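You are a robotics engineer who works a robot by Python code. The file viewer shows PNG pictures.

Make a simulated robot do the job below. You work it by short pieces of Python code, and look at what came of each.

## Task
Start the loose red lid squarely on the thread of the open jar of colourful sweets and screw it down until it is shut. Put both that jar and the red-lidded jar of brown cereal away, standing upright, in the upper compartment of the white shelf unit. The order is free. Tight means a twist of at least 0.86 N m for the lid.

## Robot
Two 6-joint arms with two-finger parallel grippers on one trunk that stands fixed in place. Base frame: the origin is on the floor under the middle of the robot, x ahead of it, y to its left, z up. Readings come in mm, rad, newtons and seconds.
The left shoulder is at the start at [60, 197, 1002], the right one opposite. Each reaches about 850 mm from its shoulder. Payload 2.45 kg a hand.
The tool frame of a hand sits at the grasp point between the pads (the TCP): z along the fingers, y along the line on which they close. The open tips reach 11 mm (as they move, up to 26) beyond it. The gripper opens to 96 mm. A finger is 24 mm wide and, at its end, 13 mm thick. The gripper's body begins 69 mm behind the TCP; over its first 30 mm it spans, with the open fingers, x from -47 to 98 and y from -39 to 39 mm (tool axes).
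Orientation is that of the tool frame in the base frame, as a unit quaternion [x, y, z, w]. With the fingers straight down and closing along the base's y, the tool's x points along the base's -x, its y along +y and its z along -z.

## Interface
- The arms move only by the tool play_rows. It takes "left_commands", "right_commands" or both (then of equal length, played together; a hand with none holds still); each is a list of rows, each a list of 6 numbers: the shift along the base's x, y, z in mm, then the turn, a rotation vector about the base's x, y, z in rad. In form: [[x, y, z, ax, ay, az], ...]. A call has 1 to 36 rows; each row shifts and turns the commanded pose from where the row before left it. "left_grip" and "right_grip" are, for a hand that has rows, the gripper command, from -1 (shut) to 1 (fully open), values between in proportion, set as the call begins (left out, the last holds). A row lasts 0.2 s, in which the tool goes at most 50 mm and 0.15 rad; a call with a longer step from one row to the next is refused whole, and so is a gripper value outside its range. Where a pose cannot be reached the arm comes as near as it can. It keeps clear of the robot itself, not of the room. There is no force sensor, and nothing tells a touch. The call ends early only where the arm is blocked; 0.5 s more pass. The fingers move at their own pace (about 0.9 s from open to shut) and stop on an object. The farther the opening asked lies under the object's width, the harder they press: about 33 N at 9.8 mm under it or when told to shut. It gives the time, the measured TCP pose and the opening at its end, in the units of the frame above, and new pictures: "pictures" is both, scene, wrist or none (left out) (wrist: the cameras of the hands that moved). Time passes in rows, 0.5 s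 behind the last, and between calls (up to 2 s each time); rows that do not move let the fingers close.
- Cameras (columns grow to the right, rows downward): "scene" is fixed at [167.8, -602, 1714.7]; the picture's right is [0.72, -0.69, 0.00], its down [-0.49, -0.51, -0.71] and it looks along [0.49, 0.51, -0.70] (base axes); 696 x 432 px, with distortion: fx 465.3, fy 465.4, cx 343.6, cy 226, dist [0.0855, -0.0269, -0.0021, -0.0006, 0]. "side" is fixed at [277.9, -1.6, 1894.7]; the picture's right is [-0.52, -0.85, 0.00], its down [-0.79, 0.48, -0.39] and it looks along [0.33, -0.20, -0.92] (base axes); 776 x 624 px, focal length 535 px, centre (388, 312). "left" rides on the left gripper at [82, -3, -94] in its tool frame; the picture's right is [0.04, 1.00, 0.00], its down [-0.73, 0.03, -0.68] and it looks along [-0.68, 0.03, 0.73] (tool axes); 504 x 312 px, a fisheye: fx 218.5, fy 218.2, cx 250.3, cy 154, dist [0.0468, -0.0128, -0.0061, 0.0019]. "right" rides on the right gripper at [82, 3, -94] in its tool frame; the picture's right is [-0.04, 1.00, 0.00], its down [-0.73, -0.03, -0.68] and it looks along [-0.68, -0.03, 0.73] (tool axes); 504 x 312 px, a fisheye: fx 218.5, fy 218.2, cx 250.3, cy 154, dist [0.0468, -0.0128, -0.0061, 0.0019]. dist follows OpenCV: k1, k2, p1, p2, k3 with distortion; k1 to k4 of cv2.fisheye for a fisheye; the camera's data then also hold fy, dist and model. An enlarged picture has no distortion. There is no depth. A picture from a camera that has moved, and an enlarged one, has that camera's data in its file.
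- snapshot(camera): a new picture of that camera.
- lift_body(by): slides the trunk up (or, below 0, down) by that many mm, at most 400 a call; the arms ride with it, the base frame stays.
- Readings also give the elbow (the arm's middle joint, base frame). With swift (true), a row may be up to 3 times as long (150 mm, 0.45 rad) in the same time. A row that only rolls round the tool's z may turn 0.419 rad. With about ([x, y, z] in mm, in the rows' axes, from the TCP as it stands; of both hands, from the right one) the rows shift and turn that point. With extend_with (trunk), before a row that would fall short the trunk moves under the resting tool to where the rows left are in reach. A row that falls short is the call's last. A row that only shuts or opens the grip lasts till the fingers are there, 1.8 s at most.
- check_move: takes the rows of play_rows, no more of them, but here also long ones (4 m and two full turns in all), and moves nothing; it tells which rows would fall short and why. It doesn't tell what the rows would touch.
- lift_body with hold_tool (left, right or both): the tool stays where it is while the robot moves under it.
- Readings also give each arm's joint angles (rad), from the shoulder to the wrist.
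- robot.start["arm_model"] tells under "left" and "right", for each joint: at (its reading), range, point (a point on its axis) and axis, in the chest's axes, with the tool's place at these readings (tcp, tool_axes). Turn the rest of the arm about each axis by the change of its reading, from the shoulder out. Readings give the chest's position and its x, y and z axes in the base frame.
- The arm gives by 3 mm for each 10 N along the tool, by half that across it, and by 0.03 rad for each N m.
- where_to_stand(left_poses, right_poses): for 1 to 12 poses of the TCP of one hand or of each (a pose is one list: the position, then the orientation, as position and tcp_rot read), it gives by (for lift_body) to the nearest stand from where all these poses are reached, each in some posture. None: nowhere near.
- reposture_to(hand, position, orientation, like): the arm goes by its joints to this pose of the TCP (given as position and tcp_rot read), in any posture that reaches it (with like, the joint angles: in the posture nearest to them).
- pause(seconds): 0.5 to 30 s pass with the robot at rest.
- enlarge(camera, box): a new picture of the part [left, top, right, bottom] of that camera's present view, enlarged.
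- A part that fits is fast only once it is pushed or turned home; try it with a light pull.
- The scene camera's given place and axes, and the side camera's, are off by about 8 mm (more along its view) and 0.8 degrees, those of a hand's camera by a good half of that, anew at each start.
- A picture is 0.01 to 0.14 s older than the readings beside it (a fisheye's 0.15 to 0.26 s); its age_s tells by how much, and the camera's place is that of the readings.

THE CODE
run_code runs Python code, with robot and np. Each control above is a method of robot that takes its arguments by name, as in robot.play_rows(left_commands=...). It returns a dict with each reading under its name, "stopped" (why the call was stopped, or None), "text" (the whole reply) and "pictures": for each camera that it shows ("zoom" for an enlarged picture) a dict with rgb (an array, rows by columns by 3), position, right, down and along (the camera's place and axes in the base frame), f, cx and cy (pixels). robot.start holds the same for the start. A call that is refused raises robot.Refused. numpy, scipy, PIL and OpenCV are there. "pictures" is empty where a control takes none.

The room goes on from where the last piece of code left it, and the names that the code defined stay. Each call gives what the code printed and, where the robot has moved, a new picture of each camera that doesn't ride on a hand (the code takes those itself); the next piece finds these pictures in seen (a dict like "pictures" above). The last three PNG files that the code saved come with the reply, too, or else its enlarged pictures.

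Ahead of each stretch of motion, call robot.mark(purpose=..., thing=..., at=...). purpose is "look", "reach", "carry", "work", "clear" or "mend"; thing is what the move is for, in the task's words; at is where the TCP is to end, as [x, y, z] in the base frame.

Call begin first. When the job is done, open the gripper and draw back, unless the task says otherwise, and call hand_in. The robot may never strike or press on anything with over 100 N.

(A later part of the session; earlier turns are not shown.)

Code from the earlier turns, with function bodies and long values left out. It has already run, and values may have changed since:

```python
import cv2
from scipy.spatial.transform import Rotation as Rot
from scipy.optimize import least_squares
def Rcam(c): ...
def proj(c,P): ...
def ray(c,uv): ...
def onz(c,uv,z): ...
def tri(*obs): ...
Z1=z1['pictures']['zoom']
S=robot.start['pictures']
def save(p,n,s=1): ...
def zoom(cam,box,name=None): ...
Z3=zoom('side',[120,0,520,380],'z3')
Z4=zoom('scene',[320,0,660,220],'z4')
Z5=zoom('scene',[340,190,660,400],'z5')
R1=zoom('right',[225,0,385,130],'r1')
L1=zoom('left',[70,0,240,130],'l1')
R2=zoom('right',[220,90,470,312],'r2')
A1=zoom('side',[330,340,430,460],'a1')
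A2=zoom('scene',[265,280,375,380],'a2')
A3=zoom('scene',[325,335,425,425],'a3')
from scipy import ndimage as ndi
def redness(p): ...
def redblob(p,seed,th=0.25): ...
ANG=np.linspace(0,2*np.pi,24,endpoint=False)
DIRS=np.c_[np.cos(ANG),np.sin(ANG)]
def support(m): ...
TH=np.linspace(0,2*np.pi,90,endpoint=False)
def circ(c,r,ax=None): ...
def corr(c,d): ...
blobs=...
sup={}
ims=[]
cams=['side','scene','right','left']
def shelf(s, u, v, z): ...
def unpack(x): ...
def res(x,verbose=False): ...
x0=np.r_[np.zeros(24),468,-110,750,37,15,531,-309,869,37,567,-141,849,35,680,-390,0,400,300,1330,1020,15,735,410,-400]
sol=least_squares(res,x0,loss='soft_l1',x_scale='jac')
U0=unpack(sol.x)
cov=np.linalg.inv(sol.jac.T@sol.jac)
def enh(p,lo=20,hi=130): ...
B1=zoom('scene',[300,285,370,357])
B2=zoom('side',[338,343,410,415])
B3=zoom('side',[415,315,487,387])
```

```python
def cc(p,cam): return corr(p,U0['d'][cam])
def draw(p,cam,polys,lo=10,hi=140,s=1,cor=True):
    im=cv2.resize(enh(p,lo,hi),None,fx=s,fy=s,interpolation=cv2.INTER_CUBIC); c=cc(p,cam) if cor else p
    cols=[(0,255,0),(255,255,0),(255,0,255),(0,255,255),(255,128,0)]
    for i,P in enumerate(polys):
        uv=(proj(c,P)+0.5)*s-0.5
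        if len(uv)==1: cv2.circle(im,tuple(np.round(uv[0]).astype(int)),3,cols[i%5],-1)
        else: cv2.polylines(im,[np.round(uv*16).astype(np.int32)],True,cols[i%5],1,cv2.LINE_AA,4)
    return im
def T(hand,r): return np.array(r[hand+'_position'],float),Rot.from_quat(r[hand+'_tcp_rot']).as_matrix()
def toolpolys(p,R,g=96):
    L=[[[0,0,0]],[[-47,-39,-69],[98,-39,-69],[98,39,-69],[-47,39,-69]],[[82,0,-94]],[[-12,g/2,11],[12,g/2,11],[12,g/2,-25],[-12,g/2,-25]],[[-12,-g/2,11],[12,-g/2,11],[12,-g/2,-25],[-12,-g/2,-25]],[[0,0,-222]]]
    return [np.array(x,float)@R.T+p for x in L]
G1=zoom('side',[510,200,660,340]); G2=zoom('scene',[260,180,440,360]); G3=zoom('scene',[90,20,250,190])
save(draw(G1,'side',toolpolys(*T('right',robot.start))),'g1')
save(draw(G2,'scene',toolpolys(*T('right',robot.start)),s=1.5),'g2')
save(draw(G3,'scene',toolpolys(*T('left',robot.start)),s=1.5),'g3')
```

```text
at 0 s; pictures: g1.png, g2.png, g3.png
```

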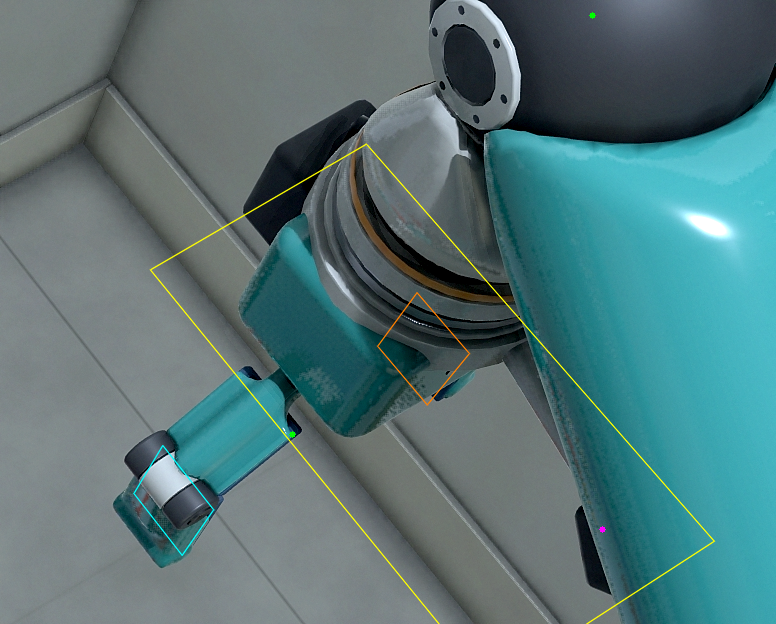

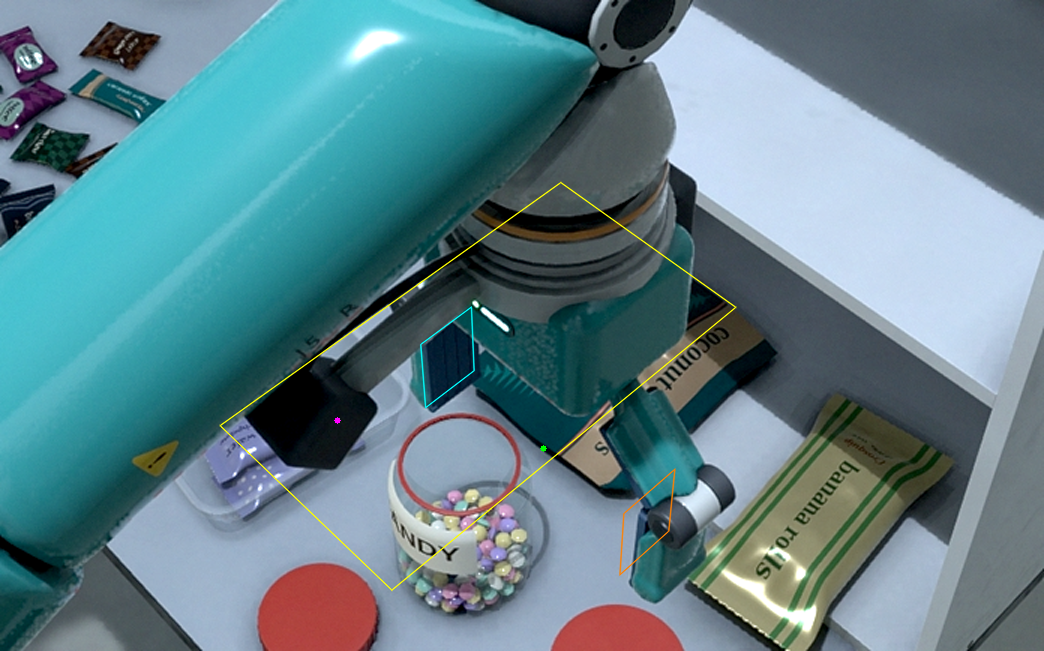

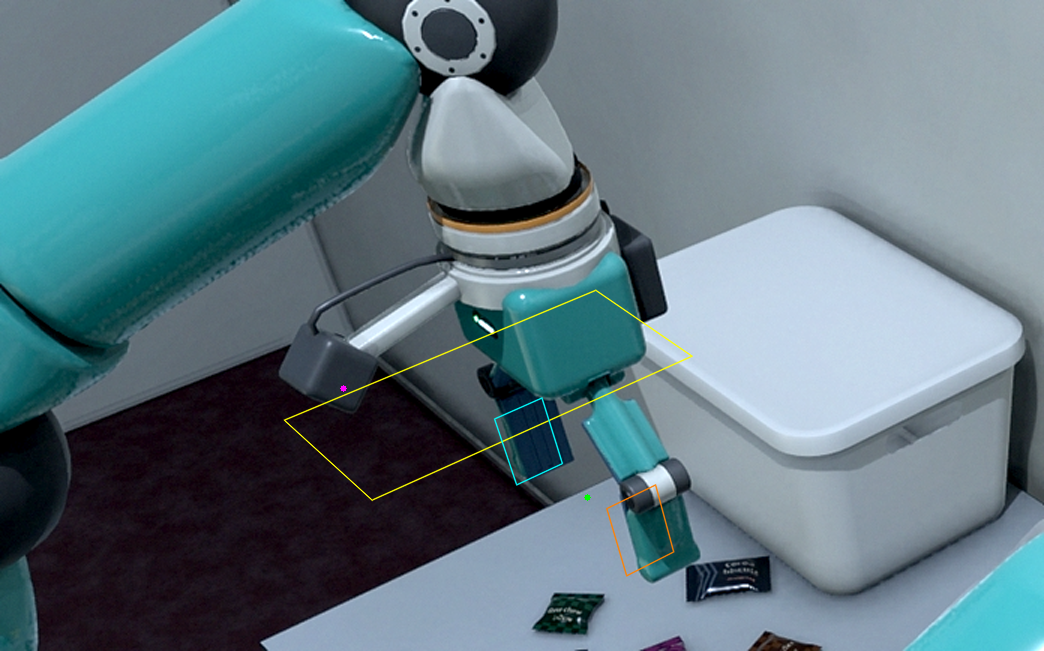

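```python
AM=robot.start['arm_model']; CH=np.array([0.5,-0.5,999.6])
def fk(hand,q,ch=None,full=False):
    m=AM[hand]; ch=CH if ch is None else ch
    R=np.eye(3); t=np.zeros(3); pts=[]
    for i in range(7):
        p=np.array(m['point'][i]); pts.append(R@p+t+ch)
        a=np.array(m['axis'][i])
        if not a.any(): continue
        Ri=Rot.from_rotvec(a/np.linalg.norm(a)*(q[i]-m['at'][i])).as_matrix()
        t=t+R@(p-Ri@p); R=R@Ri
    P=R@np.array(m['tcp'])+t+ch; Rt=R@np.array(m['tool_axes']).T
    return (P,Rt,pts) if full else (P,Rt)
IDX=[0,1,3,4,5,6]
def ik(hand,P,R,q0,ch=None,lim=True):
    rg=np.array(AM[hand]['range'])[IDX]
    def f(x):
        q=np.zeros(7);q[IDX]=x;p,r=fk(hand,q,ch)
        return np.r_[p-P,200*Rot.from_matrix(r@R.T).as_rotvec()]
    x=np.array(q0)[IDX]
    if lim: s=least_squares(f,np.clip(x,rg[:,0]+1e-3,rg[:,1]-1e-3),bounds=(rg[:,0],rg[:,1]))
    else: s=least_squares(f,x)
    q=np.zeros(7);q[IDX]=s.x
    return q,np.linalg.norm(s.fun)
def ikall(hand,P,R,ch=None,n=25):
    rg=np.array(AM[hand]['range']); out=[]; rs=np.random.RandomState(0)
    for i in range(n):
        q,e=ik(hand,P,R,rs.uniform(rg[:,0],rg[:,1]),ch)
        if e<1 and not any(np.abs(q-o).max()<0.05 for o in out): out.append(q)
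    return out
def Rside(head,pitch,up=True):
    h,p=np.radians(head),np.radians(pitch)
    z=np.array([np.cos(h)*np.cos(p),np.sin(h)*np.cos(p),-np.sin(p)])
    x=np.array([np.cos(h)*np.sin(p),np.sin(h)*np.sin(p),np.cos(p)])*(1 if up else -1)
    return np.c_[x,np.cross(z,x),z]
def Rdown(yaw):
    return Rot.from_euler('z',yaw,degrees=True).as_matrix()@np.diag([-1.,1,-1])
np.set_printoptions(precision=2)
for hand,P,hs in(('right',(525,-302,800),(-20,0,20,40)),('right',(562,-133,795),(0,20,40,60)),('right',(770,-290,1100),(-10,0,15)),('right',(770,-130,1095),(0,15,30)),('left',(562,-133,795),(0,-20,-40)),('left',(770,-130,1095),(0,-15,-30))):
    for h in hs:
        for up in(True,False):
            print(hand,P,h,'up' if up else 'dn',ikall(hand,np.array(P,float),Rside(h,10,up),n=12))
```

```text
right (525, -302, 800) -20 up [array([ 0.31,  1.03,  0.  ,  2.35,  0.08, -1.76,  2.83])]
right (525, -302, 800) -20 dn [array([ 0.31,  1.03,  0.  ,  2.35,  0.08, -1.76, -0.31])]
right (525, -302, 800) 0 up [array([ 0.56,  0.93,  0.  ,  2.33, -0.49, -1.51,  2.73]), array([ 0.56,  0.93,  0.  ,  2.33,  2.65,  1.51, -0.41])]
right (525, -302, 800) 0 dn [array([ 0.56,  0.93,  0.  ,  2.33, -0.49, -1.51, -0.41]), array([0.56, 0.93, 0.  , 2.33, 2.65, 1.51, 2.73])]
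right (525, -302, 800) 20 up [array([ 0.71,  0.87,  0.  ,  2.17,  2.13,  1.23, -0.25]), array([ 0.71,  0.87,  0.  ,  2.17, -1.01, -1.23,  2.89])]
right (525, -302, 800) 20 dn [array([0.71, 0.87, 0.  , 2.17, 2.13, 1.23, 2.89]), array([ 0.71,  0.87,  0.  ,  2.17, -1.01, -1.23, -0.25])]
right (525, -302, 800) 40 up [array([0.76, 0.88, 0.  , 1.91, 1.61, 1.14, 0.1 ])]
right (525, -302, 800) 40 dn [array([ 0.76,  0.88,  0.  ,  1.91, -1.54, -1.14,  0.1 ])]
right (562, -133, 795) 0 up [array([-0.01,  1.15,  0.  ,  2.24,  0.07, -1.66,  2.8 ])]
right (562, -133, 795) 0 dn [array([-0.01,  1.15,  0.  ,  2.24,  0.07, -1.66, -0.34])]
right (562, -133, 795) 20 up [array([ 0.22,  1.06,  0.  ,  2.22,  2.66,  1.41, -0.41]), array([ 0.22,  1.06,  0.  ,  2.22, -0.48, -1.41,  2.73])]
right (562, -133, 795) 20 dn [array([ 0.22,  1.06,  0.  ,  2.22, -0.48, -1.41, -0.41]), array([0.22, 1.06, 0.  , 2.22, 2.66, 1.41, 2.73])]
right (562, -133, 795) 40 up [array([ 0.37,  1.  ,  0.  ,  2.06,  2.13,  1.14, -0.22])]
right (562, -133, 795) 40 dn [array([ 0.37,  1.  ,  0.  ,  2.06, -1.01, -1.14, -0.22]), array([0.37, 1.  , 0.  , 2.06, 2.13, 1.14, 2.92])]
right (562, -133, 795) 60 up [array([0.42, 1.02, 0.  , 1.79, 1.56, 1.07, 0.18]), array([ 0.42,  1.02,  0.  ,  1.79, -1.58, -1.07, -2.97])]
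right (562, -133, 795) 60 dn [array([ 0.42,  1.02,  0.  ,  1.79, -1.58, -1.07,  0.18]), array([ 0.42,  1.02,  0.  ,  1.79,  1.57,  1.07, -2.97])]
right (770, -290, 1100) -10 up [array([ 0.01,  0.63,  0.  ,  1.42, -2.61,  0.43, -0.81]), array([ 0.01,  0.63,  0.  ,  1.42,  0.53, -0.43,  2.33])]
right (770, -290, 1100) -10 dn [array([ 0.01,  0.63,  0.  ,  1.42,  0.53, -0.43, -0.81]), array([ 0.01,  0.63,  0.  ,  1.42, -2.61,  0.43,  2.33])]
right (770, -290, 1100) 0 up [array([ 0.08,  0.61,  0.  ,  1.41, -0.07, -0.29,  2.85])]
right (770, -290, 1100) 0 dn [array([ 0.08,  0.61,  0.  ,  1.41, -0.07, -0.29, -0.29])]
right (770, -290, 1100) 15 up [array([ 0.18,  0.64,  0.  ,  1.29, -1.34, -0.37, -2.27]), array([0.18, 0.64, 0.  , 1.29, 1.81, 0.37, 0.87])]
right (770, -290, 1100) 15 dn [array([ 0.18,  0.64,  0.  ,  1.29,  1.81,  0.37, -2.27]), array([ 0.18,  0.64,  0.  ,  1.29, -1.34, -0.37,  0.87])]
right (770, -130, 1095) 0 up [array([-0.22,  0.72,  0.  ,  1.44, -2.53,  0.49, -0.86]), array([-0.22,  0.72,  0.  ,  1.44,  0.61, -0.49,  2.28])]
right (770, -130, 1095) 0 dn [array([-0.22,  0.72,  0.  ,  1.44,  0.61, -0.49, -0.86]), array([-0.22,  0.72,  0.  ,  1.44, -2.53,  0.49,  2.28])]
right (770, -130, 1095) 15 up [array([-0.11,  0.69,  0.  ,  1.42,  2.86,  0.29, -0.1 ]), array([-0.11,  0.69,  0.  ,  1.43, -0.24, -0.3 ,  3.  ])]
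right (770, -130, 1095) 15 dn [array([-0.11,  0.69,  0.  ,  1.43, -0.25, -0.29, -0.12])]
right (770, -130, 1095) 30 up [array([-0.01,  0.72,  0.  ,  1.29,  1.73,  0.41,  0.92]), array([-0.01,  0.72,  0.  ,  1.29, -1.41, -0.41, -2.22])]
right (770, -130, 1095) 30 dn [array([-0.01,  0.72,  0.  ,  1.29,  1.73,  0.41, -2.22]), array([-0.01,  0.72,  0.  ,  1.29, -1.41, -0.41,  0.92])]
left (562, -133, 795) 0 up [array([-0.73,  1.43,  0.  ,  1.69, -2.35,  1.39, -0.37]), array([-0.73,  1.43,  0.  ,  1.69,  0.79, -1.39,  2.77])]
left (562, -133, 795) 0 dn [array([-0.73,  1.43,  0.  ,  1.69,  0.79, -1.39, -0.37]), array([-0.73,  1.43,  0.  ,  1.69, -2.35,  1.39,  2.77])]
left (562, -133, 795) -20 up [array([-0.55,  1.34,  0.  ,  1.87, -2.86,  1.36, -0.32]), array([-0.55,  1.34,  0.  ,  1.88,  0.27, -1.36,  2.82])]
left (562, -133, 795) -20 dn [array([-0.55,  1.34,  0.  ,  1.88,  0.27, -1.36, -0.32]), array([-0.55,  1.34,  0.  ,  1.87, -2.86,  1.36,  2.82])]
left (562, -133, 795) -40 up [array([-0.35,  1.27,  0.  ,  1.9 , -0.27, -1.22,  2.84])]
left (562, -133, 795) -40 dn [array([-0.35,  1.28,  0.  ,  1.9 , -0.27, -1.22, -0.3 ])]
left (770, -130, 1095) 0 up [array([-0.62,  1.22,  0.  ,  0.73, -1.77,  0.69, -1.54]), array([-0.62,  1.22,  0.  ,  0.73,  1.37, -0.69,  1.6 ])]
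left (770, -130, 1095) 0 dn [array([-0.62,  1.22,  0.  ,  0.73,  1.37, -0.69, -1.54]), array([-0.62,  1.22,  0.  ,  0.73, -1.77,  0.69,  1.6 ])]
left (770, -130, 1095) -15 up [array([-0.54,  1.08,  0.  ,  0.96, -2.07,  0.39, -1.29]), array([-0.54,  1.08,  0.  ,  0.96,  1.07, -0.39,  1.85])]
left (770, -130, 1095) -15 dn [array([-0.54,  1.08,  0.  ,  0.96,  1.07, -0.39, -1.29]), array([-0.54,  1.08,  0.  ,  0.96, -2.07,  0.39,  1.85])]
left (770, -130, 1095) -30 up [array([-0.45,  1.03,  0.  ,  0.99,  0.05, -0.11,  2.78])]
left (770, -130, 1095) -30 dn [array([-0.45,  1.03,  0.  ,  0.99,  0.05, -0.11, -0.36])]
at 0 s; pictures: none, as the robot has not moved
```

```python
def camtool(p,hand,r):
    P,R=T(hand,r); return R.T@(np.array(p['position'])-P), R.T@Rcam(p).T
for h in('left','right'):
    print(h,camtool(S[h],h,robot.start))
FR=zoom('right',[90,90,410,250]); FL=zoom('left',[90,90,410,250])
print(FR['f'],FR['rgb'].shape)
save(draw(FR,'right',toolpolys(*T('right',robot.start))[3:5],0,110,2,False),'fr')
save(draw(FL,'left',toolpolys(*T('left',robot.start))[3:5],0,110,2,False),'fl')
```

```text
left (array([ 81.1 ,  -4.29, -94.49]), array([[ 0.04, -0.73, -0.68],
       [ 1.  ,  0.03,  0.03],
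       [-0.  , -0.68,  0.73]]))
right (array([ 83.7,   4.1, -93.3]), array([[-0.04, -0.73, -0.68],
       [ 1.  , -0.03, -0.03],
       [ 0.  , -0.68,  0.73]]))
266.8 (504, 504, 3)
at 0 s; pictures: fr.png, fl.png
```

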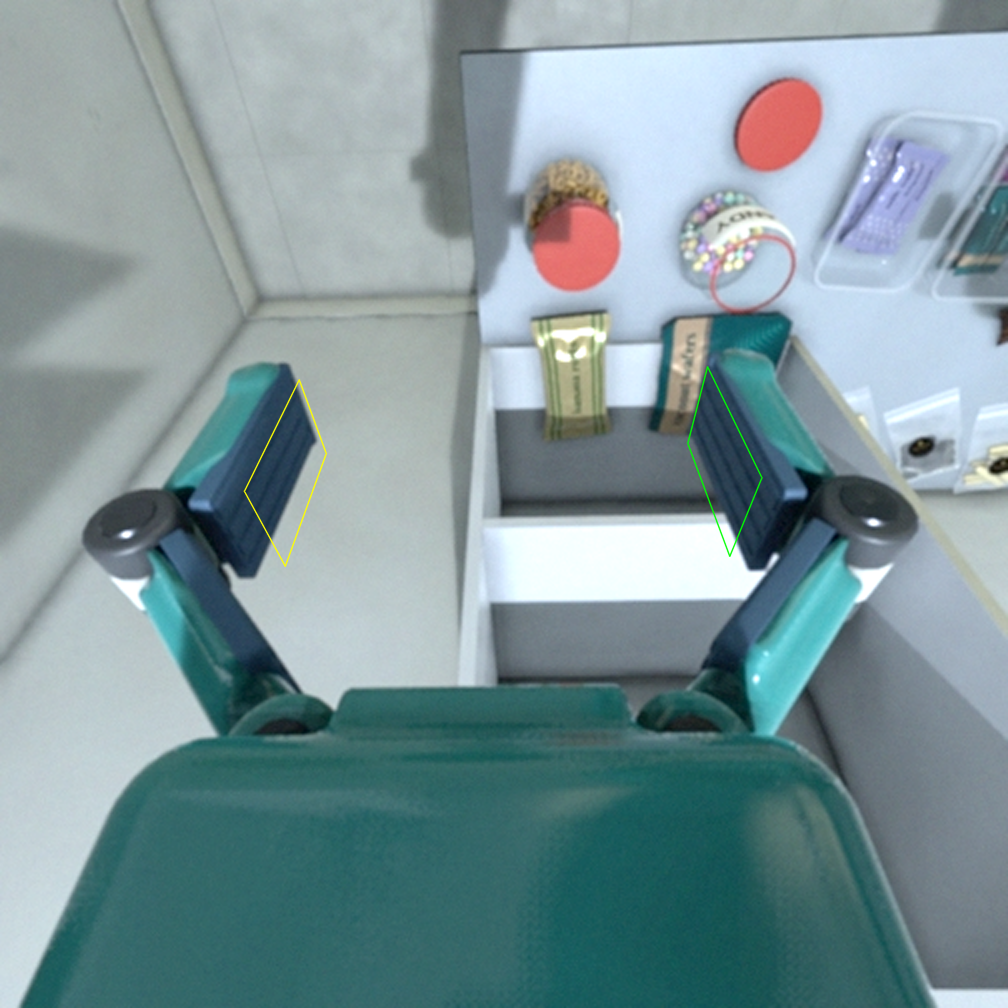

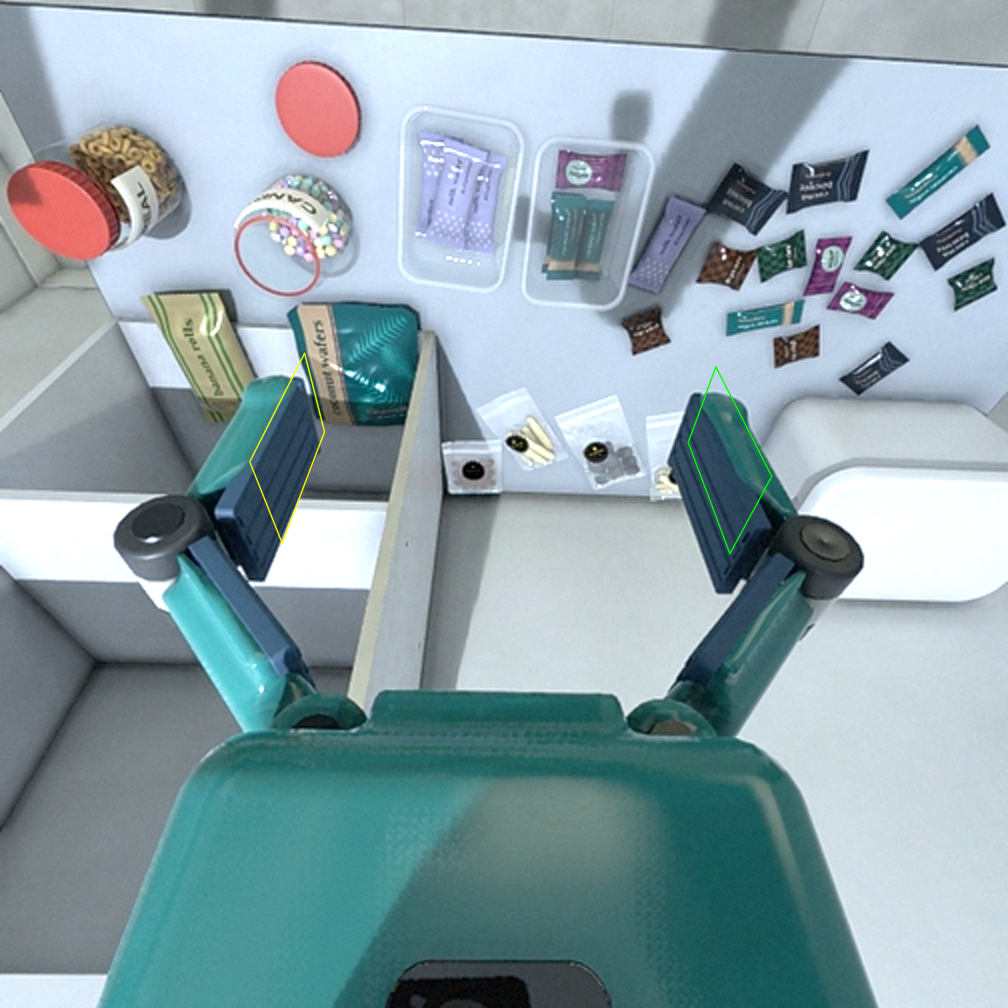

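```python
def corr(c,d):
    c=dict(c); Rc=Rcam(c).T; Rn=Rc@Rot.from_rotvec(d[3:6]).as_matrix()
    c['position']=np.array(c['position'])+Rc@d[:3]
    c['right'],c['down'],c['along']=Rn.T
    return c
MOUNT={}
for h,sg in(('left',-1),('right',1)):
    Rm=camtool(S[h],h,robot.start)[1]; u,_,vt=np.linalg.svd(Rm); MOUNT[h]=(np.array([82,3.*sg,-94]),u@vt)
def intool(p,h):
    c=dict(p); c['position']=MOUNT[h][0]; c['right'],c['down'],c['along']=MOUNT[h][1].T; return c
fing={'right':(FR,[(290,367),(316,438),(211,503),(250,575),(128,516),(345,689),(709,358),(688,430),(783,491),(751,567),(868,499),(621,686)]),
      'left':(FL,[(302,380),(324,447),(232,510),(263,580),(155,520),(381,692),(690,394),(669,460),(754,526),(720,592),(828,543),(617,696)])}
def fres(g,D,verbose=False):
    w,zt,zb,kx,ky,kz,px,py,pz=g; r=[(w-11)/1.0,(zt-11)/1.0,(kx-14)/3,(pz+69)/3]
    for h,(p,uv) in fing.items():
        P=[]
        for s in(-1,1): P+=[[w,48*s,zt],[-w,48*s,zt],[w,48*s,zb],[-w,48*s,zb],[kx,ky*s,kz],[px,py*s,pz]]
        e=proj(corr(intool(p,h),D[h]),P)-((np.array(uv)+0.5)/2-0.5)
        if verbose: print(h,e.T)
        r+=list(e.ravel()/1.0)
    return np.array(r)
def prior(D):
    r=[]
    for c in cams:
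        sp,sr=(np.array([5,5,10]),0.009) if c in('side','scene') else (np.array([3,3,6]),0.006)
        r+=list(D[c][:3]/sp)+list(D[c][3:]/sr)
    return np.array(r)
def res2(x,verbose=False):
    U=unpack(x); r=res(x[:48])[24:]
    return np.r_[prior(U['d']),r,fres(x[48:57],U['d'],verbose)]
x1=np.r_[np.zeros(24),sol.x[24:],11,11,-28,14,62,-22,20,20,-69]
sol2=least_squares(res2,x1,loss='soft_l1',x_scale='jac'); res2(sol2.x,True); U0=unpack(sol2.x)
np.set_printoptions(precision=3)
print(U0,sol2.x[48:]); cov=np.linalg.inv(sol2.jac.T@sol2.jac); print(np.sqrt(np.diag(cov)))
zt=U0['zt']; c=U0['rim']
polys=[circ(c[:3],c[3]),circ([c[0],c[1],zt+95],45),circ([c[0],c[1],zt+8],45),circ([c[0],c[1],c[2]+15],35)]
save(draw(B1,'scene',polys,20,130,1.5),'b1'); save(draw(B2,'side',polys,20,130,1.2),'b2')
c=U0['cer']
polys=[circ(c[:3],c[3]),circ([c[0],c[1],zt+95],45),circ([c[0],c[1],zt+8],45),circ([c[0],c[1],c[2]-16],c[3])]
save(draw(A3,'scene',polys,20,130,1.5),'b3')
```

```text
right [[-1.46 -1.28  1.1   3.74  0.02 -0.03  1.32  1.9  -0.4  -2.28  0.52 -0.54]
 [-0.52 -0.25  0.17  0.72 -0.18 -0.02 -1.64 -0.65  0.36  0.53  0.93 -0.19]]
left [[-1.26 -3.53  1.2   1.1   0.4  -0.71  2.68  1.78 -0.11 -1.3  -0.07 -0.07]
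 [-0.36 -0.21  0.77 -0.01  0.27 -0.    0.01 -0.78  0.41 -0.25 -1.57  0.26]]
{'d': {'side': array([ 1.139,  5.296,  6.386, -0.006, -0.006, -0.001]), 'scene': array([-2.835,  3.001, 10.862, -0.006, -0.014,  0.011]), 'right': array([ 1.364,  1.484,  4.596,  0.   ,  0.004, -0.006]), 'left': array([ 1.03 , -2.861, -4.104,  0.007,  0.004, -0.005])}, 'lid': array([457.363, -99.971, 744.396,  37.896,  10.871]), 'cer': array([ 521.36 , -297.919,  859.672,   37.833]), 'rim': array([ 557.119, -129.995,  841.904,   37.921]), 's': array([ 692.211, -398.252,   -0.002,  395.304,  299.089, 1318.299, 1027.761,   11.855]), 'zt': np.float64(733.2708083059983), 'tc': array([ 392.209, -395.791])} [ 10.88   10.617 -31.024  14.32   58.138 -36.406  23.878  13.847 -68.409]
[3.13  3.825 3.211 0.004 0.003 0.003 2.954 2.862 3.16  0.003 0.003 0.003 0.453 0.807 0.917 0.003 0.004 0.002 0.346 0.828 0.96  0.003 0.003 0.002
 1.847 1.047 3.804 0.301 1.9   1.783 1.211 3.21  0.352 1.921 1.036 3.134 0.257 2.437 1.913 0.004 2.449 2.766 1.796 3.2   0.931 4.108 1.785 1.849
 0.191 1.012 1.073 2.395 2.082 2.237 3.578 0.876 1.729]
at 0 s; pictures: b1.png, b2.png, b3.png
```

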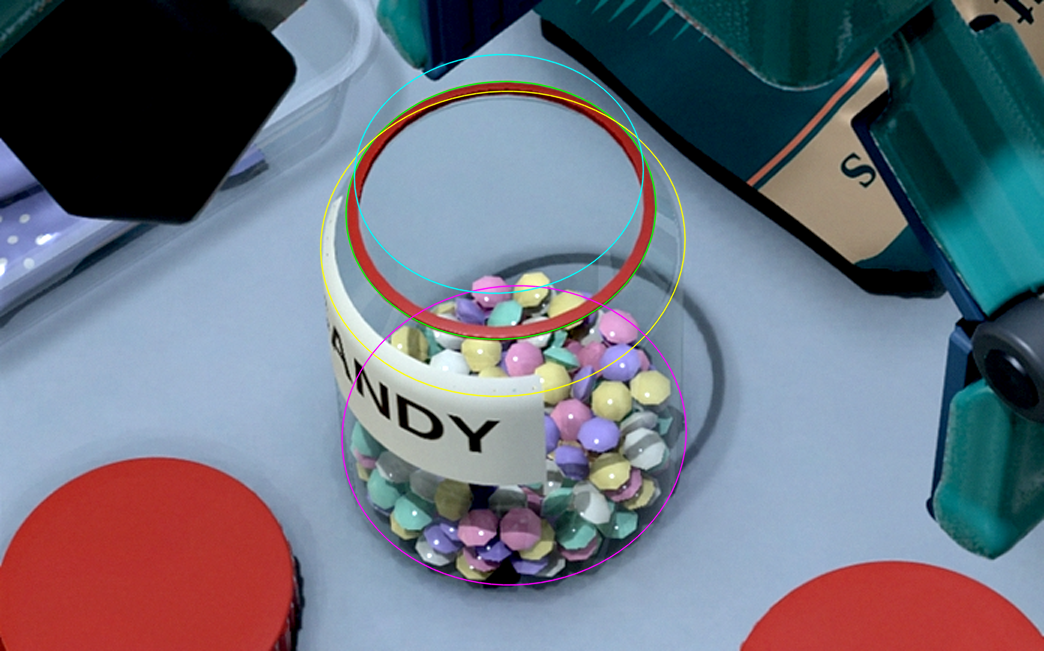

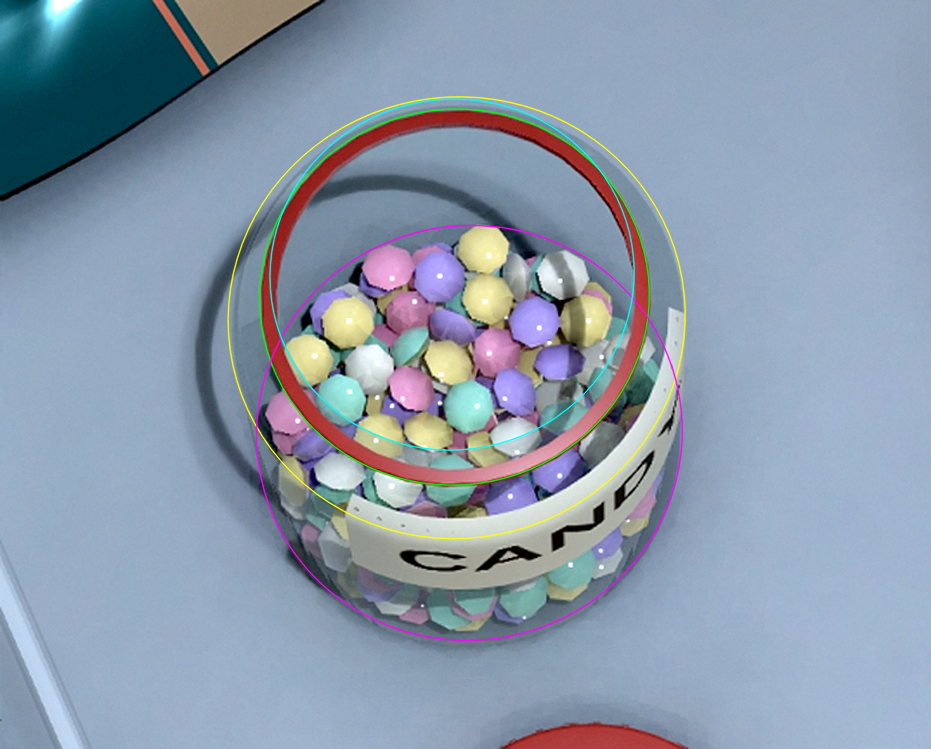

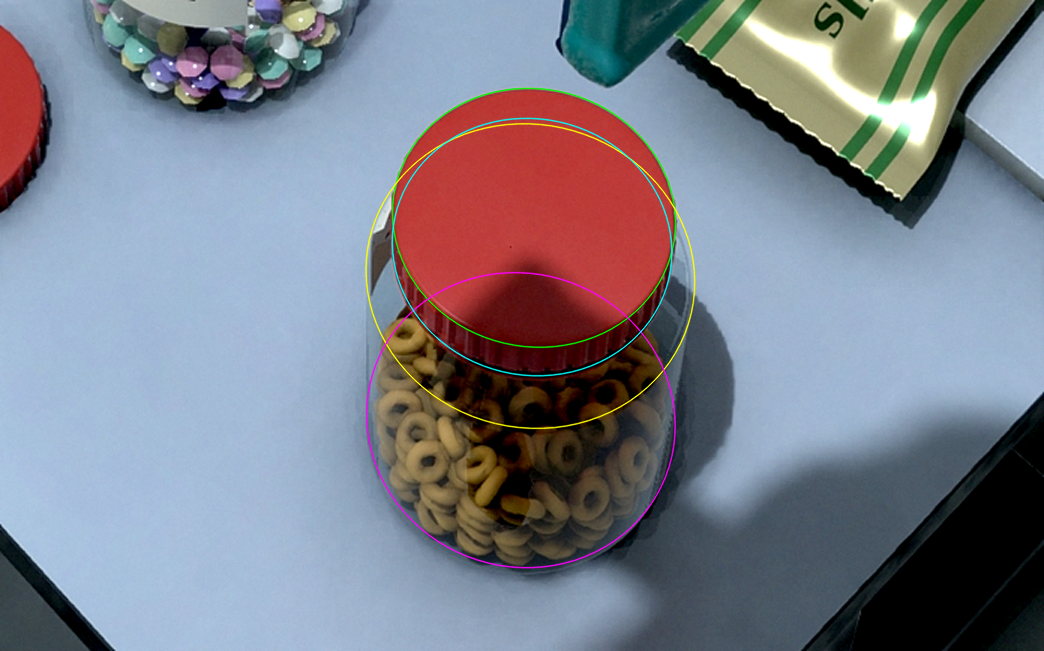

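```python
from scipy.spatial.transform import Slerp
def ease(n):
    t=np.arange(1,n+1)/n; a=0.2
    v=np.minimum(1,np.minimum((np.arange(n)+0.5)/(a*n),(n-np.arange(n)-0.5)/(a*n))); return np.cumsum(v)/v.sum()
def torows(start,poses):
    rows=[];P0,R0=start
    for P,R in poses:
        rows.append([float(v) for v in np.r_[P-P0,Rot.from_matrix(R@R0.T).as_rotvec()]]);P0,R0=P,R
    return rows
def seg(a,b,n,s=None,piv=0):
    s=ease(n) if s is None else s
    rv=Rot.from_matrix(b[1]@a[1].T).as_rotvec(); o=np.array([0,0,-piv]); out=[]
    for t in s:
        R=Rot.from_rotvec(rv*t).as_matrix()@a[1]
        out.append(((a[0]+a[1]@o)*(1-t)+(b[0]+b[1]@o)*t-R@o,R))
    return out
def track(hand,poses,q,ch=None):
    Q=[]
    for P,R in poses:
        q,e=ik(hand,P,R,q,ch); Q.append(np.r_[q,e])
    return np.array(Q)
def spheres(hand,q,ch=None):
    P,R,pts=fk(hand,q[:7],ch,True)
    L=[((0,55,0),18),((0,-55,0),18),((0,58,-30),20),((0,-58,-30),20),((0,0,-95),50),((88,0,-105),28),((0,0,-155),48),((0,0,-222),58)]
    C=[np.r_[P+R@np.array(o),r] for o,r in L]
    for t in np.linspace(0.2,1,5): C.append(np.r_[pts[5]*(1-t)+pts[3]*t,58])
    return np.array(C)
def gapLR(ql,qr):
    a,b=spheres('left',ql),spheres('right',qr)
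    d=np.linalg.norm(a[:,None,:3]-b[None,:,:3],axis=2)-a[:,None,3]-b[None,:,3]
    return d.min(),np.unravel_index(d.argmin(),d.shape)
def maxstep(rows):
    r=np.array(rows); return np.linalg.norm(r[:,:3],axis=1).max(),np.linalg.norm(r[:,3:],axis=1).max()
cmd={h:T(h,robot.start) for h in('left','right')}
qn={h:np.array(robot.start[h+'_joint angles']) for h in('left','right')}
Rc=Rside(25,10); Pc=np.array([521.4,-298,794.]); preR=(Pc-85*Rc[:,2],Rc)
preL=(np.array([457.4,-100,825.]),Rdown(25))
n=26
pr=seg(cmd['right'],preR,n,piv=150); pl=seg(cmd['left'],preL,n)
QR=track('right',pr,qn['right']); QL=track('left',pl,qn['left'])
np.set_printoptions(precision=2)
for i in range(n): print(pr[i][0].round(),QR[i],gapLR(QL[i],QR[i])[0].round(),(spheres('right',QR[i])[:,2]-spheres('right',QR[i])[:,3]).min().round())
print(QL[-1],maxstep(torows(cmd['right'],pr)))
print(robot.check_move(left_commands=torows(cmd['left'],pl),right_commands=torows(cmd['right'],pr))['text'])
# tray outline
for uv in [(20,322),(60,245),(110,270),(243,590)]: print(onz(cc(A1,'side'),uv,775))
print(tri((cc(A1,'side'),(243,590)),(cc(A2,'scene'),(115,200))))
```

```text
[ 409. -357. 1227.] [-0.    0.22  0.    0.89 -0.38  2.   -0.15  0.  ] 277.0 1209.0
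[ 407. -354. 1220.] [ 0.01  0.2   0.    0.95 -0.35  1.97 -0.11  0.  ] 272.0 1200.0
[ 404. -349. 1207.] [ 0.03  0.18  0.    1.03 -0.29  1.93 -0.05  0.  ] 264.0 1185.0
[ 400. -341. 1191.] [ 0.06  0.14  0.    1.13 -0.23  1.87  0.03  0.  ] 254.0 1166.0
[ 395. -332. 1170.] [ 0.11  0.11  0.    1.25 -0.14  1.79  0.11  0.  ] 241.0 1141.0
[ 392. -321. 1147.] [ 0.16  0.07  0.    1.38 -0.05  1.69  0.19  0.  ] 225.0 1114.0
[ 390. -310. 1125.] [0.21 0.05 0.   1.49 0.03 1.6  0.25 0.  ] 210.0 1089.0
[ 389. -300. 1104.] [0.26 0.04 0.   1.59 0.12 1.52 0.29 0.  ] 196.0 1065.0
[ 389. -292. 1084.] [0.32 0.03 0.   1.69 0.21 1.43 0.31 0.  ] 184.0 1042.0
[ 390. -284. 1065.] [0.37 0.03 0.   1.78 0.3  1.35 0.33 0.  ] 174.0 1020.0
[ 393. -278. 1046.] [0.42 0.03 0.   1.86 0.4  1.27 0.32 0.  ] 165.0 1000.0
[ 396. -273. 1028.] [0.48 0.05 0.   1.94 0.5  1.2  0.31 0.  ] 158.0 981.0
[ 400. -270. 1010.] [0.53 0.08 0.   2.01 0.61 1.14 0.27 0.  ] 153.0 963.0
[ 405. -268.  993.] [0.58 0.11 0.   2.07 0.73 1.09 0.23 0.  ] 151.0 945.0
[ 410. -268.  975.] [0.63 0.15 0.   2.13 0.85 1.05 0.17 0.  ] 150.0 929.0
[ 415. -270.  957.] [0.68 0.2  0.   2.18 0.98 1.02 0.11 0.  ] 151.0 913.0
[ 421. -274.  939.] [0.72 0.26 0.   2.21 1.11 1.01 0.04 0.  ] 148.0 897.0
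[ 426. -279.  921.] [ 0.76  0.33  0.    2.25  1.24  1.02 -0.03  0.  ] 137.0 881.0
[ 431. -286.  902.] [ 0.8   0.4   0.    2.27  1.37  1.03 -0.1   0.  ] 128.0 865.0
[ 436. -294.  882.] [ 0.84  0.48  0.    2.28  1.48  1.07 -0.15  0.  ] 120.0 850.0
[ 440. -304.  862.] [ 0.88  0.57  0.    2.28  1.58  1.11 -0.19  0.  ] 115.0 833.0
[ 442. -314.  843.] [ 0.91  0.64  0.    2.28  1.67  1.15 -0.22  0.  ] 112.0 813.0
[ 444. -322.  829.] [ 0.93  0.7   0.    2.27  1.72  1.19 -0.22  0.  ] 111.0 797.0
[ 445. -328.  818.] [ 0.95  0.75  0.    2.26  1.76  1.21 -0.22  0.  ] 111.0 785.0
[ 445. -332.  811.] [ 0.96  0.77  0.    2.26  1.79  1.23 -0.22  0.  ] 111.0 778.0
[ 446. -333.  809.] [ 0.96  0.78  0.    2.26  1.79  1.23 -0.22  0.  ] 111.0 775.0
[-0.64  1.    0.    1.53 -0.37  0.87  1.35  0.  ] (np.float64(25.636492196244124), np.float64(0.13497169463711184))
left hand would fall short: row 25 (row 25: the arm would meet the robot's body; short by 4.0 mm and 0.0 rad; the last pose is in reach with the trunk moved by -50.0 mm; with extend_with the robot looks for a place from which the rows are in reach)
[587.2  10.5 775. ]
[606.96 -18.52 775.  ]
[587.13 -31.01 775.  ]
[448.23 -14.19 775.  ]
(array([449.39, -14.07, 758.31]), [1.4513349823577926, 1.4513349823578083])
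at 0 s; pictures: scene, side
```

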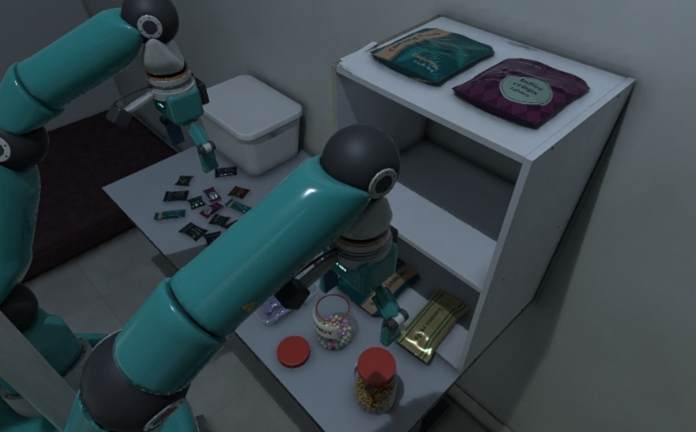

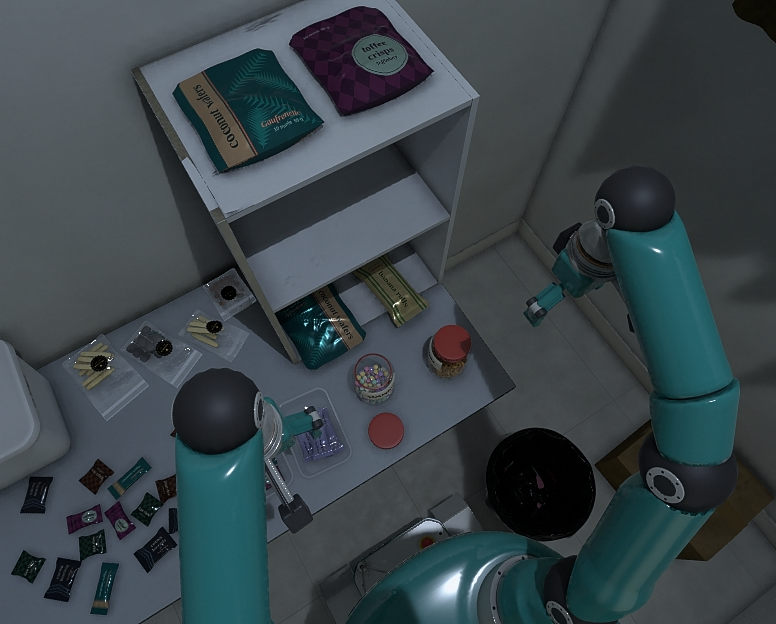

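```python
def pose7(P,R): return [float(v) for v in P]+[float(v) for v in Rot.from_matrix(R).as_quat()]
def wts(l=None,r=None):
    kw={}
    if l: kw['left_poses']=[pose7(*p) for p in l]
    if r: kw['right_poses']=[pose7(*p) for p in r]
    o=robot.where_to_stand(**kw); return o['text']
print('L lid',wts(l=[((457,-100,752),Rdown(25))]))
print('L screw',wts(l=[((557,-130,855),Rdown(25))]))
print('L screw+',wts(l=[((557,-130,890),Rdown(25))]))
print('L lid+screw',wts(l=[((457,-100,752),Rdown(25)),((557,-130,855),Rdown(25)),((557,-130,890),Rdown(25))]))
print('L lid+screw near',wts(l=[((457,-100,752),Rdown(25)),((500,-110,855),Rdown(25)),((500,-110,890),Rdown(25))]))
for h in(0,-20,-40,-60): print('L hold',h,wts(l=[((557,-130,795),Rside(h,5))]))
print('R lid+screw',wts(r=[((457,-100,752),Rdown(25)),((557,-130,855),Rdown(25)),((557,-130,890),Rdown(25))]))
print('R hold',wts(r=[((557,-130,795),Rside(35,3))]))
print('R shelf',wts(r=[((770,-130,1100),Rside(30,3)),((770,-290,1100),Rside(22,10))]))
```

```text
L lid by: -200.0
L screw by: None
L screw+ by: None
L lid+screw by: None
L lid+screw near by: None
L hold 0 by: None
L hold -20 by: -200.0
L hold -40 by: 0.0
L hold -60 by: 0.0
R lid+screw by: 100.0
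R hold by: 0.0
R shelf by: 100.0
at 0 s; pictures: scene, side
```

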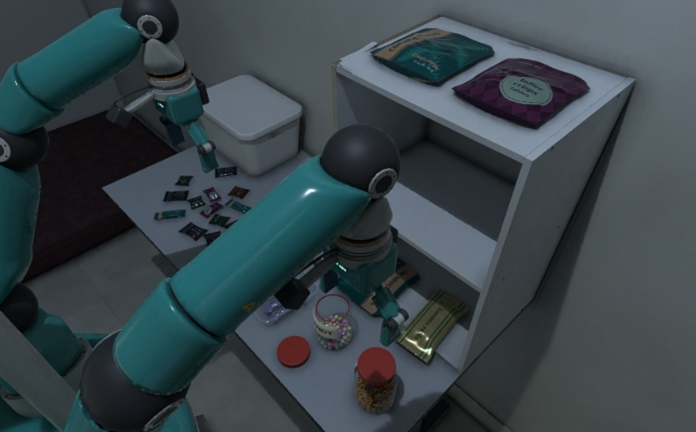

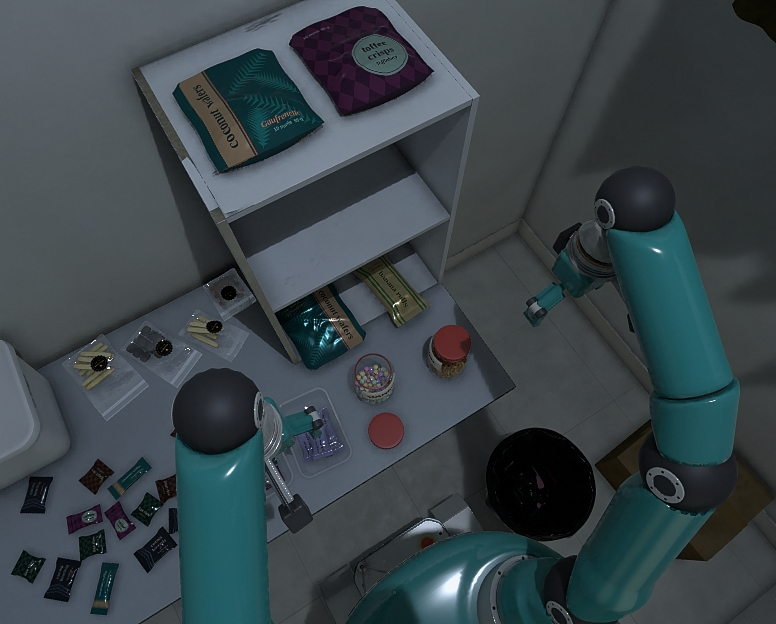

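```python
def chk(l=None,r=None):
    kw={}
    if l: kw['left_commands']=torows(cmd['left'],l)
    if r: kw['right_commands']=torows(cmd['right'],r)
    return robot.check_move(**kw)['text']
def up(p,dz): return (np.array(p[0],float)+[0,0,dz],p[1])
A=np.array
for tr in(0,-50,-100,-150,-200):
    for P in((457,-100,750),(457,-100,850),(457,-100,900),(480,-110,850),(500,-115,850),(520,-120,850),(557,-130,850)):
        t=chk(l=seg(cmd['left'],(A(P,float)-[0,0,tr],Rdown(25)),4))
        print(tr,P,t[:150])
```

```text
0 (457, -100, 750) left hand would fall short: row 4 (row 4: the arm would meet the robot's body; short by 18.0 mm and 0.017 rad; the last pose is in reach with the trun
0 (457, -100, 850) every row is in reach
0 (457, -100, 900) every row is in reach
0 (480, -110, 850) left hand would fall short: row 4 (row 4: the arm would meet the robot's body; short by 17.0 mm and 0.017 rad; no clear posture reaches the last pose 
0 (500, -115, 850) left hand would fall short: row 4 (row 4: the arm would meet the robot's body; short by 24.0 mm and 0.017 rad; no clear posture reaches the last pose 
0 (520, -120, 850) left hand would fall short: row 4 (row 4: the arm would meet the robot's body; short by 33.0 mm and 0.035 rad; no clear posture reaches the last pose 
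0 (557, -130, 850) left hand would fall short: row 4 (row 4: the arm would meet the robot's body; short by 61.0 mm and 0.052 rad; no clear posture reaches the last pose 
-50 (457, -100, 750) left hand would fall short: row 4 (row 4: the arm would meet the robot's body; short by 11.0 mm and 0.017 rad; the last pose is in reach with the trun
-50 (457, -100, 850) every row is in reach
-50 (457, -100, 900) every row is in reach
-50 (480, -110, 850) left hand would fall short: row 4 (row 4: the arm would meet the robot's body; short by 15.0 mm and 0.017 rad; no clear posture reaches the last pose 
-50 (500, -115, 850) left hand would fall short: row 4 (row 4: the arm would meet the robot's body; short by 24.0 mm and 0.035 rad; no clear posture reaches the last pose 
-50 (520, -120, 850) left hand would fall short: row 4 (row 4: the arm would meet the robot's body; short by 36.0 mm and 0.035 rad; no clear posture reaches the last pose 
-50 (557, -130, 850) left hand would fall short: row 4 (row 4: the arm would meet the robot's body; short by 67.0 mm and 0.07 rad; no clear posture reaches the last pose f
-100 (457, -100, 750) every row is in reach
-100 (457, -100, 850) every row is in reach
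-100 (457, -100, 900) left hand would fall short: row 4 (row 4: the arm would meet the robot's body; short by 4.0 mm and 0.0 rad; the last pose is in reach with the trunk m
-100 (480, -110, 850) left hand would fall short: row 4 (row 4: the arm would meet the robot's body; short by 17.0 mm and 0.017 rad; no clear posture reaches the last pose 
-100 (500, -115, 850) left hand would fall short: row 4 (row 4: the arm would meet the robot's body; short by 28.0 mm and 0.035 rad; no clear posture reaches the last pose 
-100 (520, -120, 850) left hand would fall short: row 4 (row 4: the arm would meet the robot's body; short by 44.0 mm and 0.052 rad; no clear posture reaches the last pose 
-100 (557, -130, 850) left hand would fall short: row 3, 4 (row 3: the arm would meet the robot's body; short by 6.0 mm and 0.0 rad; no clear posture reaches the last pose 
-150 (457, -100, 750) every row is in reach
-150 (457, -100, 850) left hand would fall short: row 4 (row 4: the arm would meet the robot's body; short by 4.0 mm and 0.0 rad; the last pose is in reach with the trunk m
-150 (457, -100, 900) left hand would fall short: row 4 (row 4: the arm would meet the robot's body; short by 12.0 mm and 0.017 rad; the last pose is in reach with the trun
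-150 (480, -110, 850) left hand would fall short: row 4 (row 4: the arm would meet the robot's body; short by 23.0 mm and 0.035 rad; no clear posture reaches the last pose 
-150 (500, -115, 850) left hand would fall short: row 4 (row 4: the arm would meet the robot's body; short by 36.0 mm and 0.052 rad; no clear posture reaches the last pose 
-150 (520, -120, 850) left hand would fall short: row 4 (row 4: the arm would meet the robot's body; short by 51.0 mm and 0.07 rad; no clear posture reaches the last pose f
-150 (557, -130, 850) left hand would fall short: row 3, 4 (row 3: the arm would meet the robot's body; short by 29.0 mm and 0.035 rad; no clear posture reaches the last po
-200 (457, -100, 750) every row is in reach
-200 (457, -100, 850) left hand would fall short: row 4 (row 4: the arm would meet the robot's body; short by 12.0 mm and 0.017 rad; the last pose is in reach with the trun
-200 (457, -100, 900) left hand would fall short: row 4 (row 4: the arm would meet the robot's body; short by 33.0 mm and 0.07 rad; no clear posture reaches the last pose f
-200 (480, -110, 850) left hand would fall short: row 4 (row 4: the arm would meet the robot's body; short by 37.0 mm and 0.052 rad; no clear posture reaches the last pose 
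-200 (500, -115, 850) left hand would fall short: row 4 (row 4: the arm would meet the robot's body; short by 51.0 mm and 0.07 rad; no clear posture reaches the last pose f
-200 (520, -120, 850) left hand would fall short: row 3, 4 (row 3: the arm would meet the robot's body; short by 15.0 mm and 0.017 rad; no clear posture reaches the last po
-200 (557, -130, 850) left hand would fall short: row 3, 4 (row 3: the arm would meet the robot's body; short by 53.0 mm and 0.087 rad; no clear posture reaches the last po
at 0 s; pictures: scene, side
```

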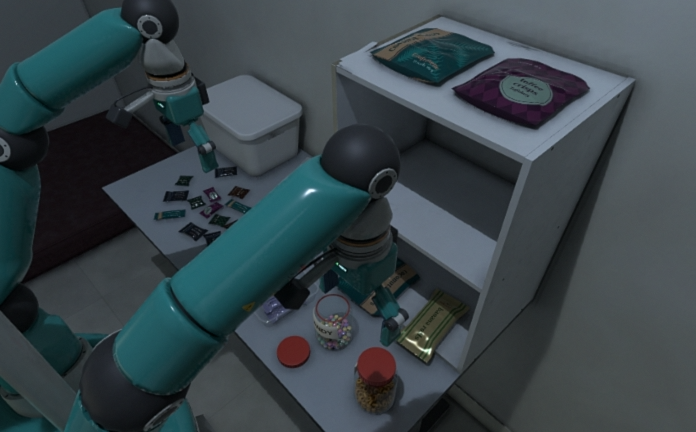

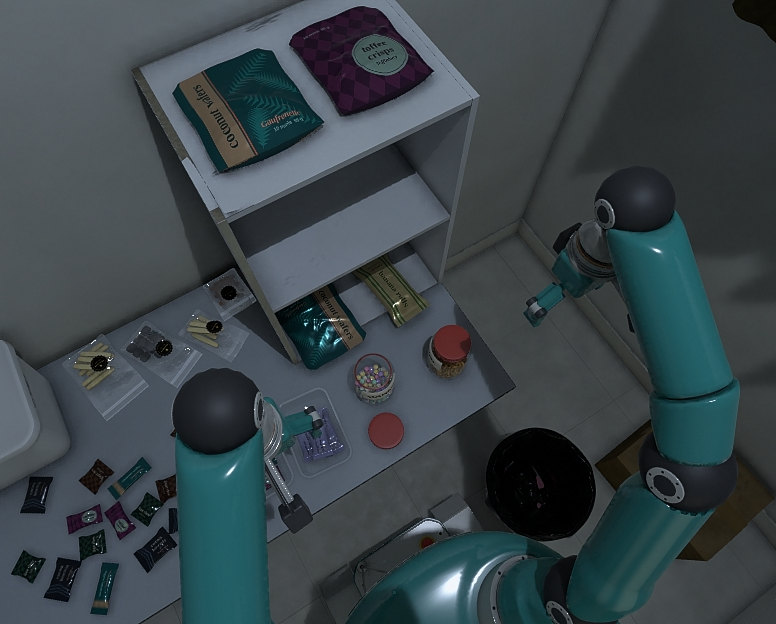

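```python
lin=lambda n: np.arange(1,n+1)/n
for tr in(50,0,-100,-200):
    for P,h,p in(((775,-290,1100),22,10),((775,-140,1100),30,3),((775,-170,1100),35,3)):
        g=(Pc,Rc)
        way=seg(cmd['right'],up(preR,-tr),10,lin(10),150)+[up(g,-tr)]
        m=(A([600,P[1]-60,1120.-tr]),Rside(h,p))
        way+=seg(way[-1],m,6,lin(6))+seg(m,(A(P,float)-[0,0,tr],Rside(h,p)),4,lin(4))
        Q=track('right',way,qn['right'])
        print(tr,P,Q[-1],chk(r=way)[:250])
```

```text
50 (775, -290, 1100) [0.26 0.75 0.   1.23 1.68 0.54 0.93 0.  ] every row is in reach
50 (775, -140, 1100) [0.06 0.81 0.   1.35 2.09 0.61 0.52 0.  ] every row is in reach
50 (775, -170, 1100) [0.14 0.84 0.   1.24 1.8  0.7  0.78 0.  ] every row is in reach
0 (775, -290, 1100) [0.22 0.7  0.   1.16 1.47 0.51 1.18 0.  ] every row is in reach
0 (775, -140, 1100) [0.02 0.75 0.   1.3  1.97 0.54 0.69 0.  ] every row is in reach
0 (775, -170, 1100) [0.1  0.78 0.   1.19 1.68 0.65 0.95 0.  ] every row is in reach
-100 (775, -290, 1100) [0.16 0.67 0.   0.88 0.95 0.55 1.79 0.  ] every row is in reach
-100 (775, -140, 1100) [-0.04  0.68  0.    1.1   1.48  0.43  1.26  0.  ] every row is in reach
-100 (775, -170, 1100) [0.04 0.72 0.   0.97 1.3  0.61 1.43 0.  ] every row is in reach
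-200 (775, -290, 1100) [ 0.09  0.84  0.    0.23  0.5   0.85  2.35 10.18] right hand would fall short: row 21 (row 21: the arm is stretched; short by 20.0 mm and 0.0 rad; the last pose is in reach with the trunk moved by 50.0 mm; with extend_with the robot looks for a place from which the rows are in reach)
-200 (775, -140, 1100) [-0.11  0.74  0.    0.64  0.75  0.55  2.08  0.  ] every row is in reach
-200 (775, -170, 1100) [-0.02  0.92  0.    0.23  0.72  0.85  2.17  0.97] every row is in reach
at 0 s; pictures: scene, side
```

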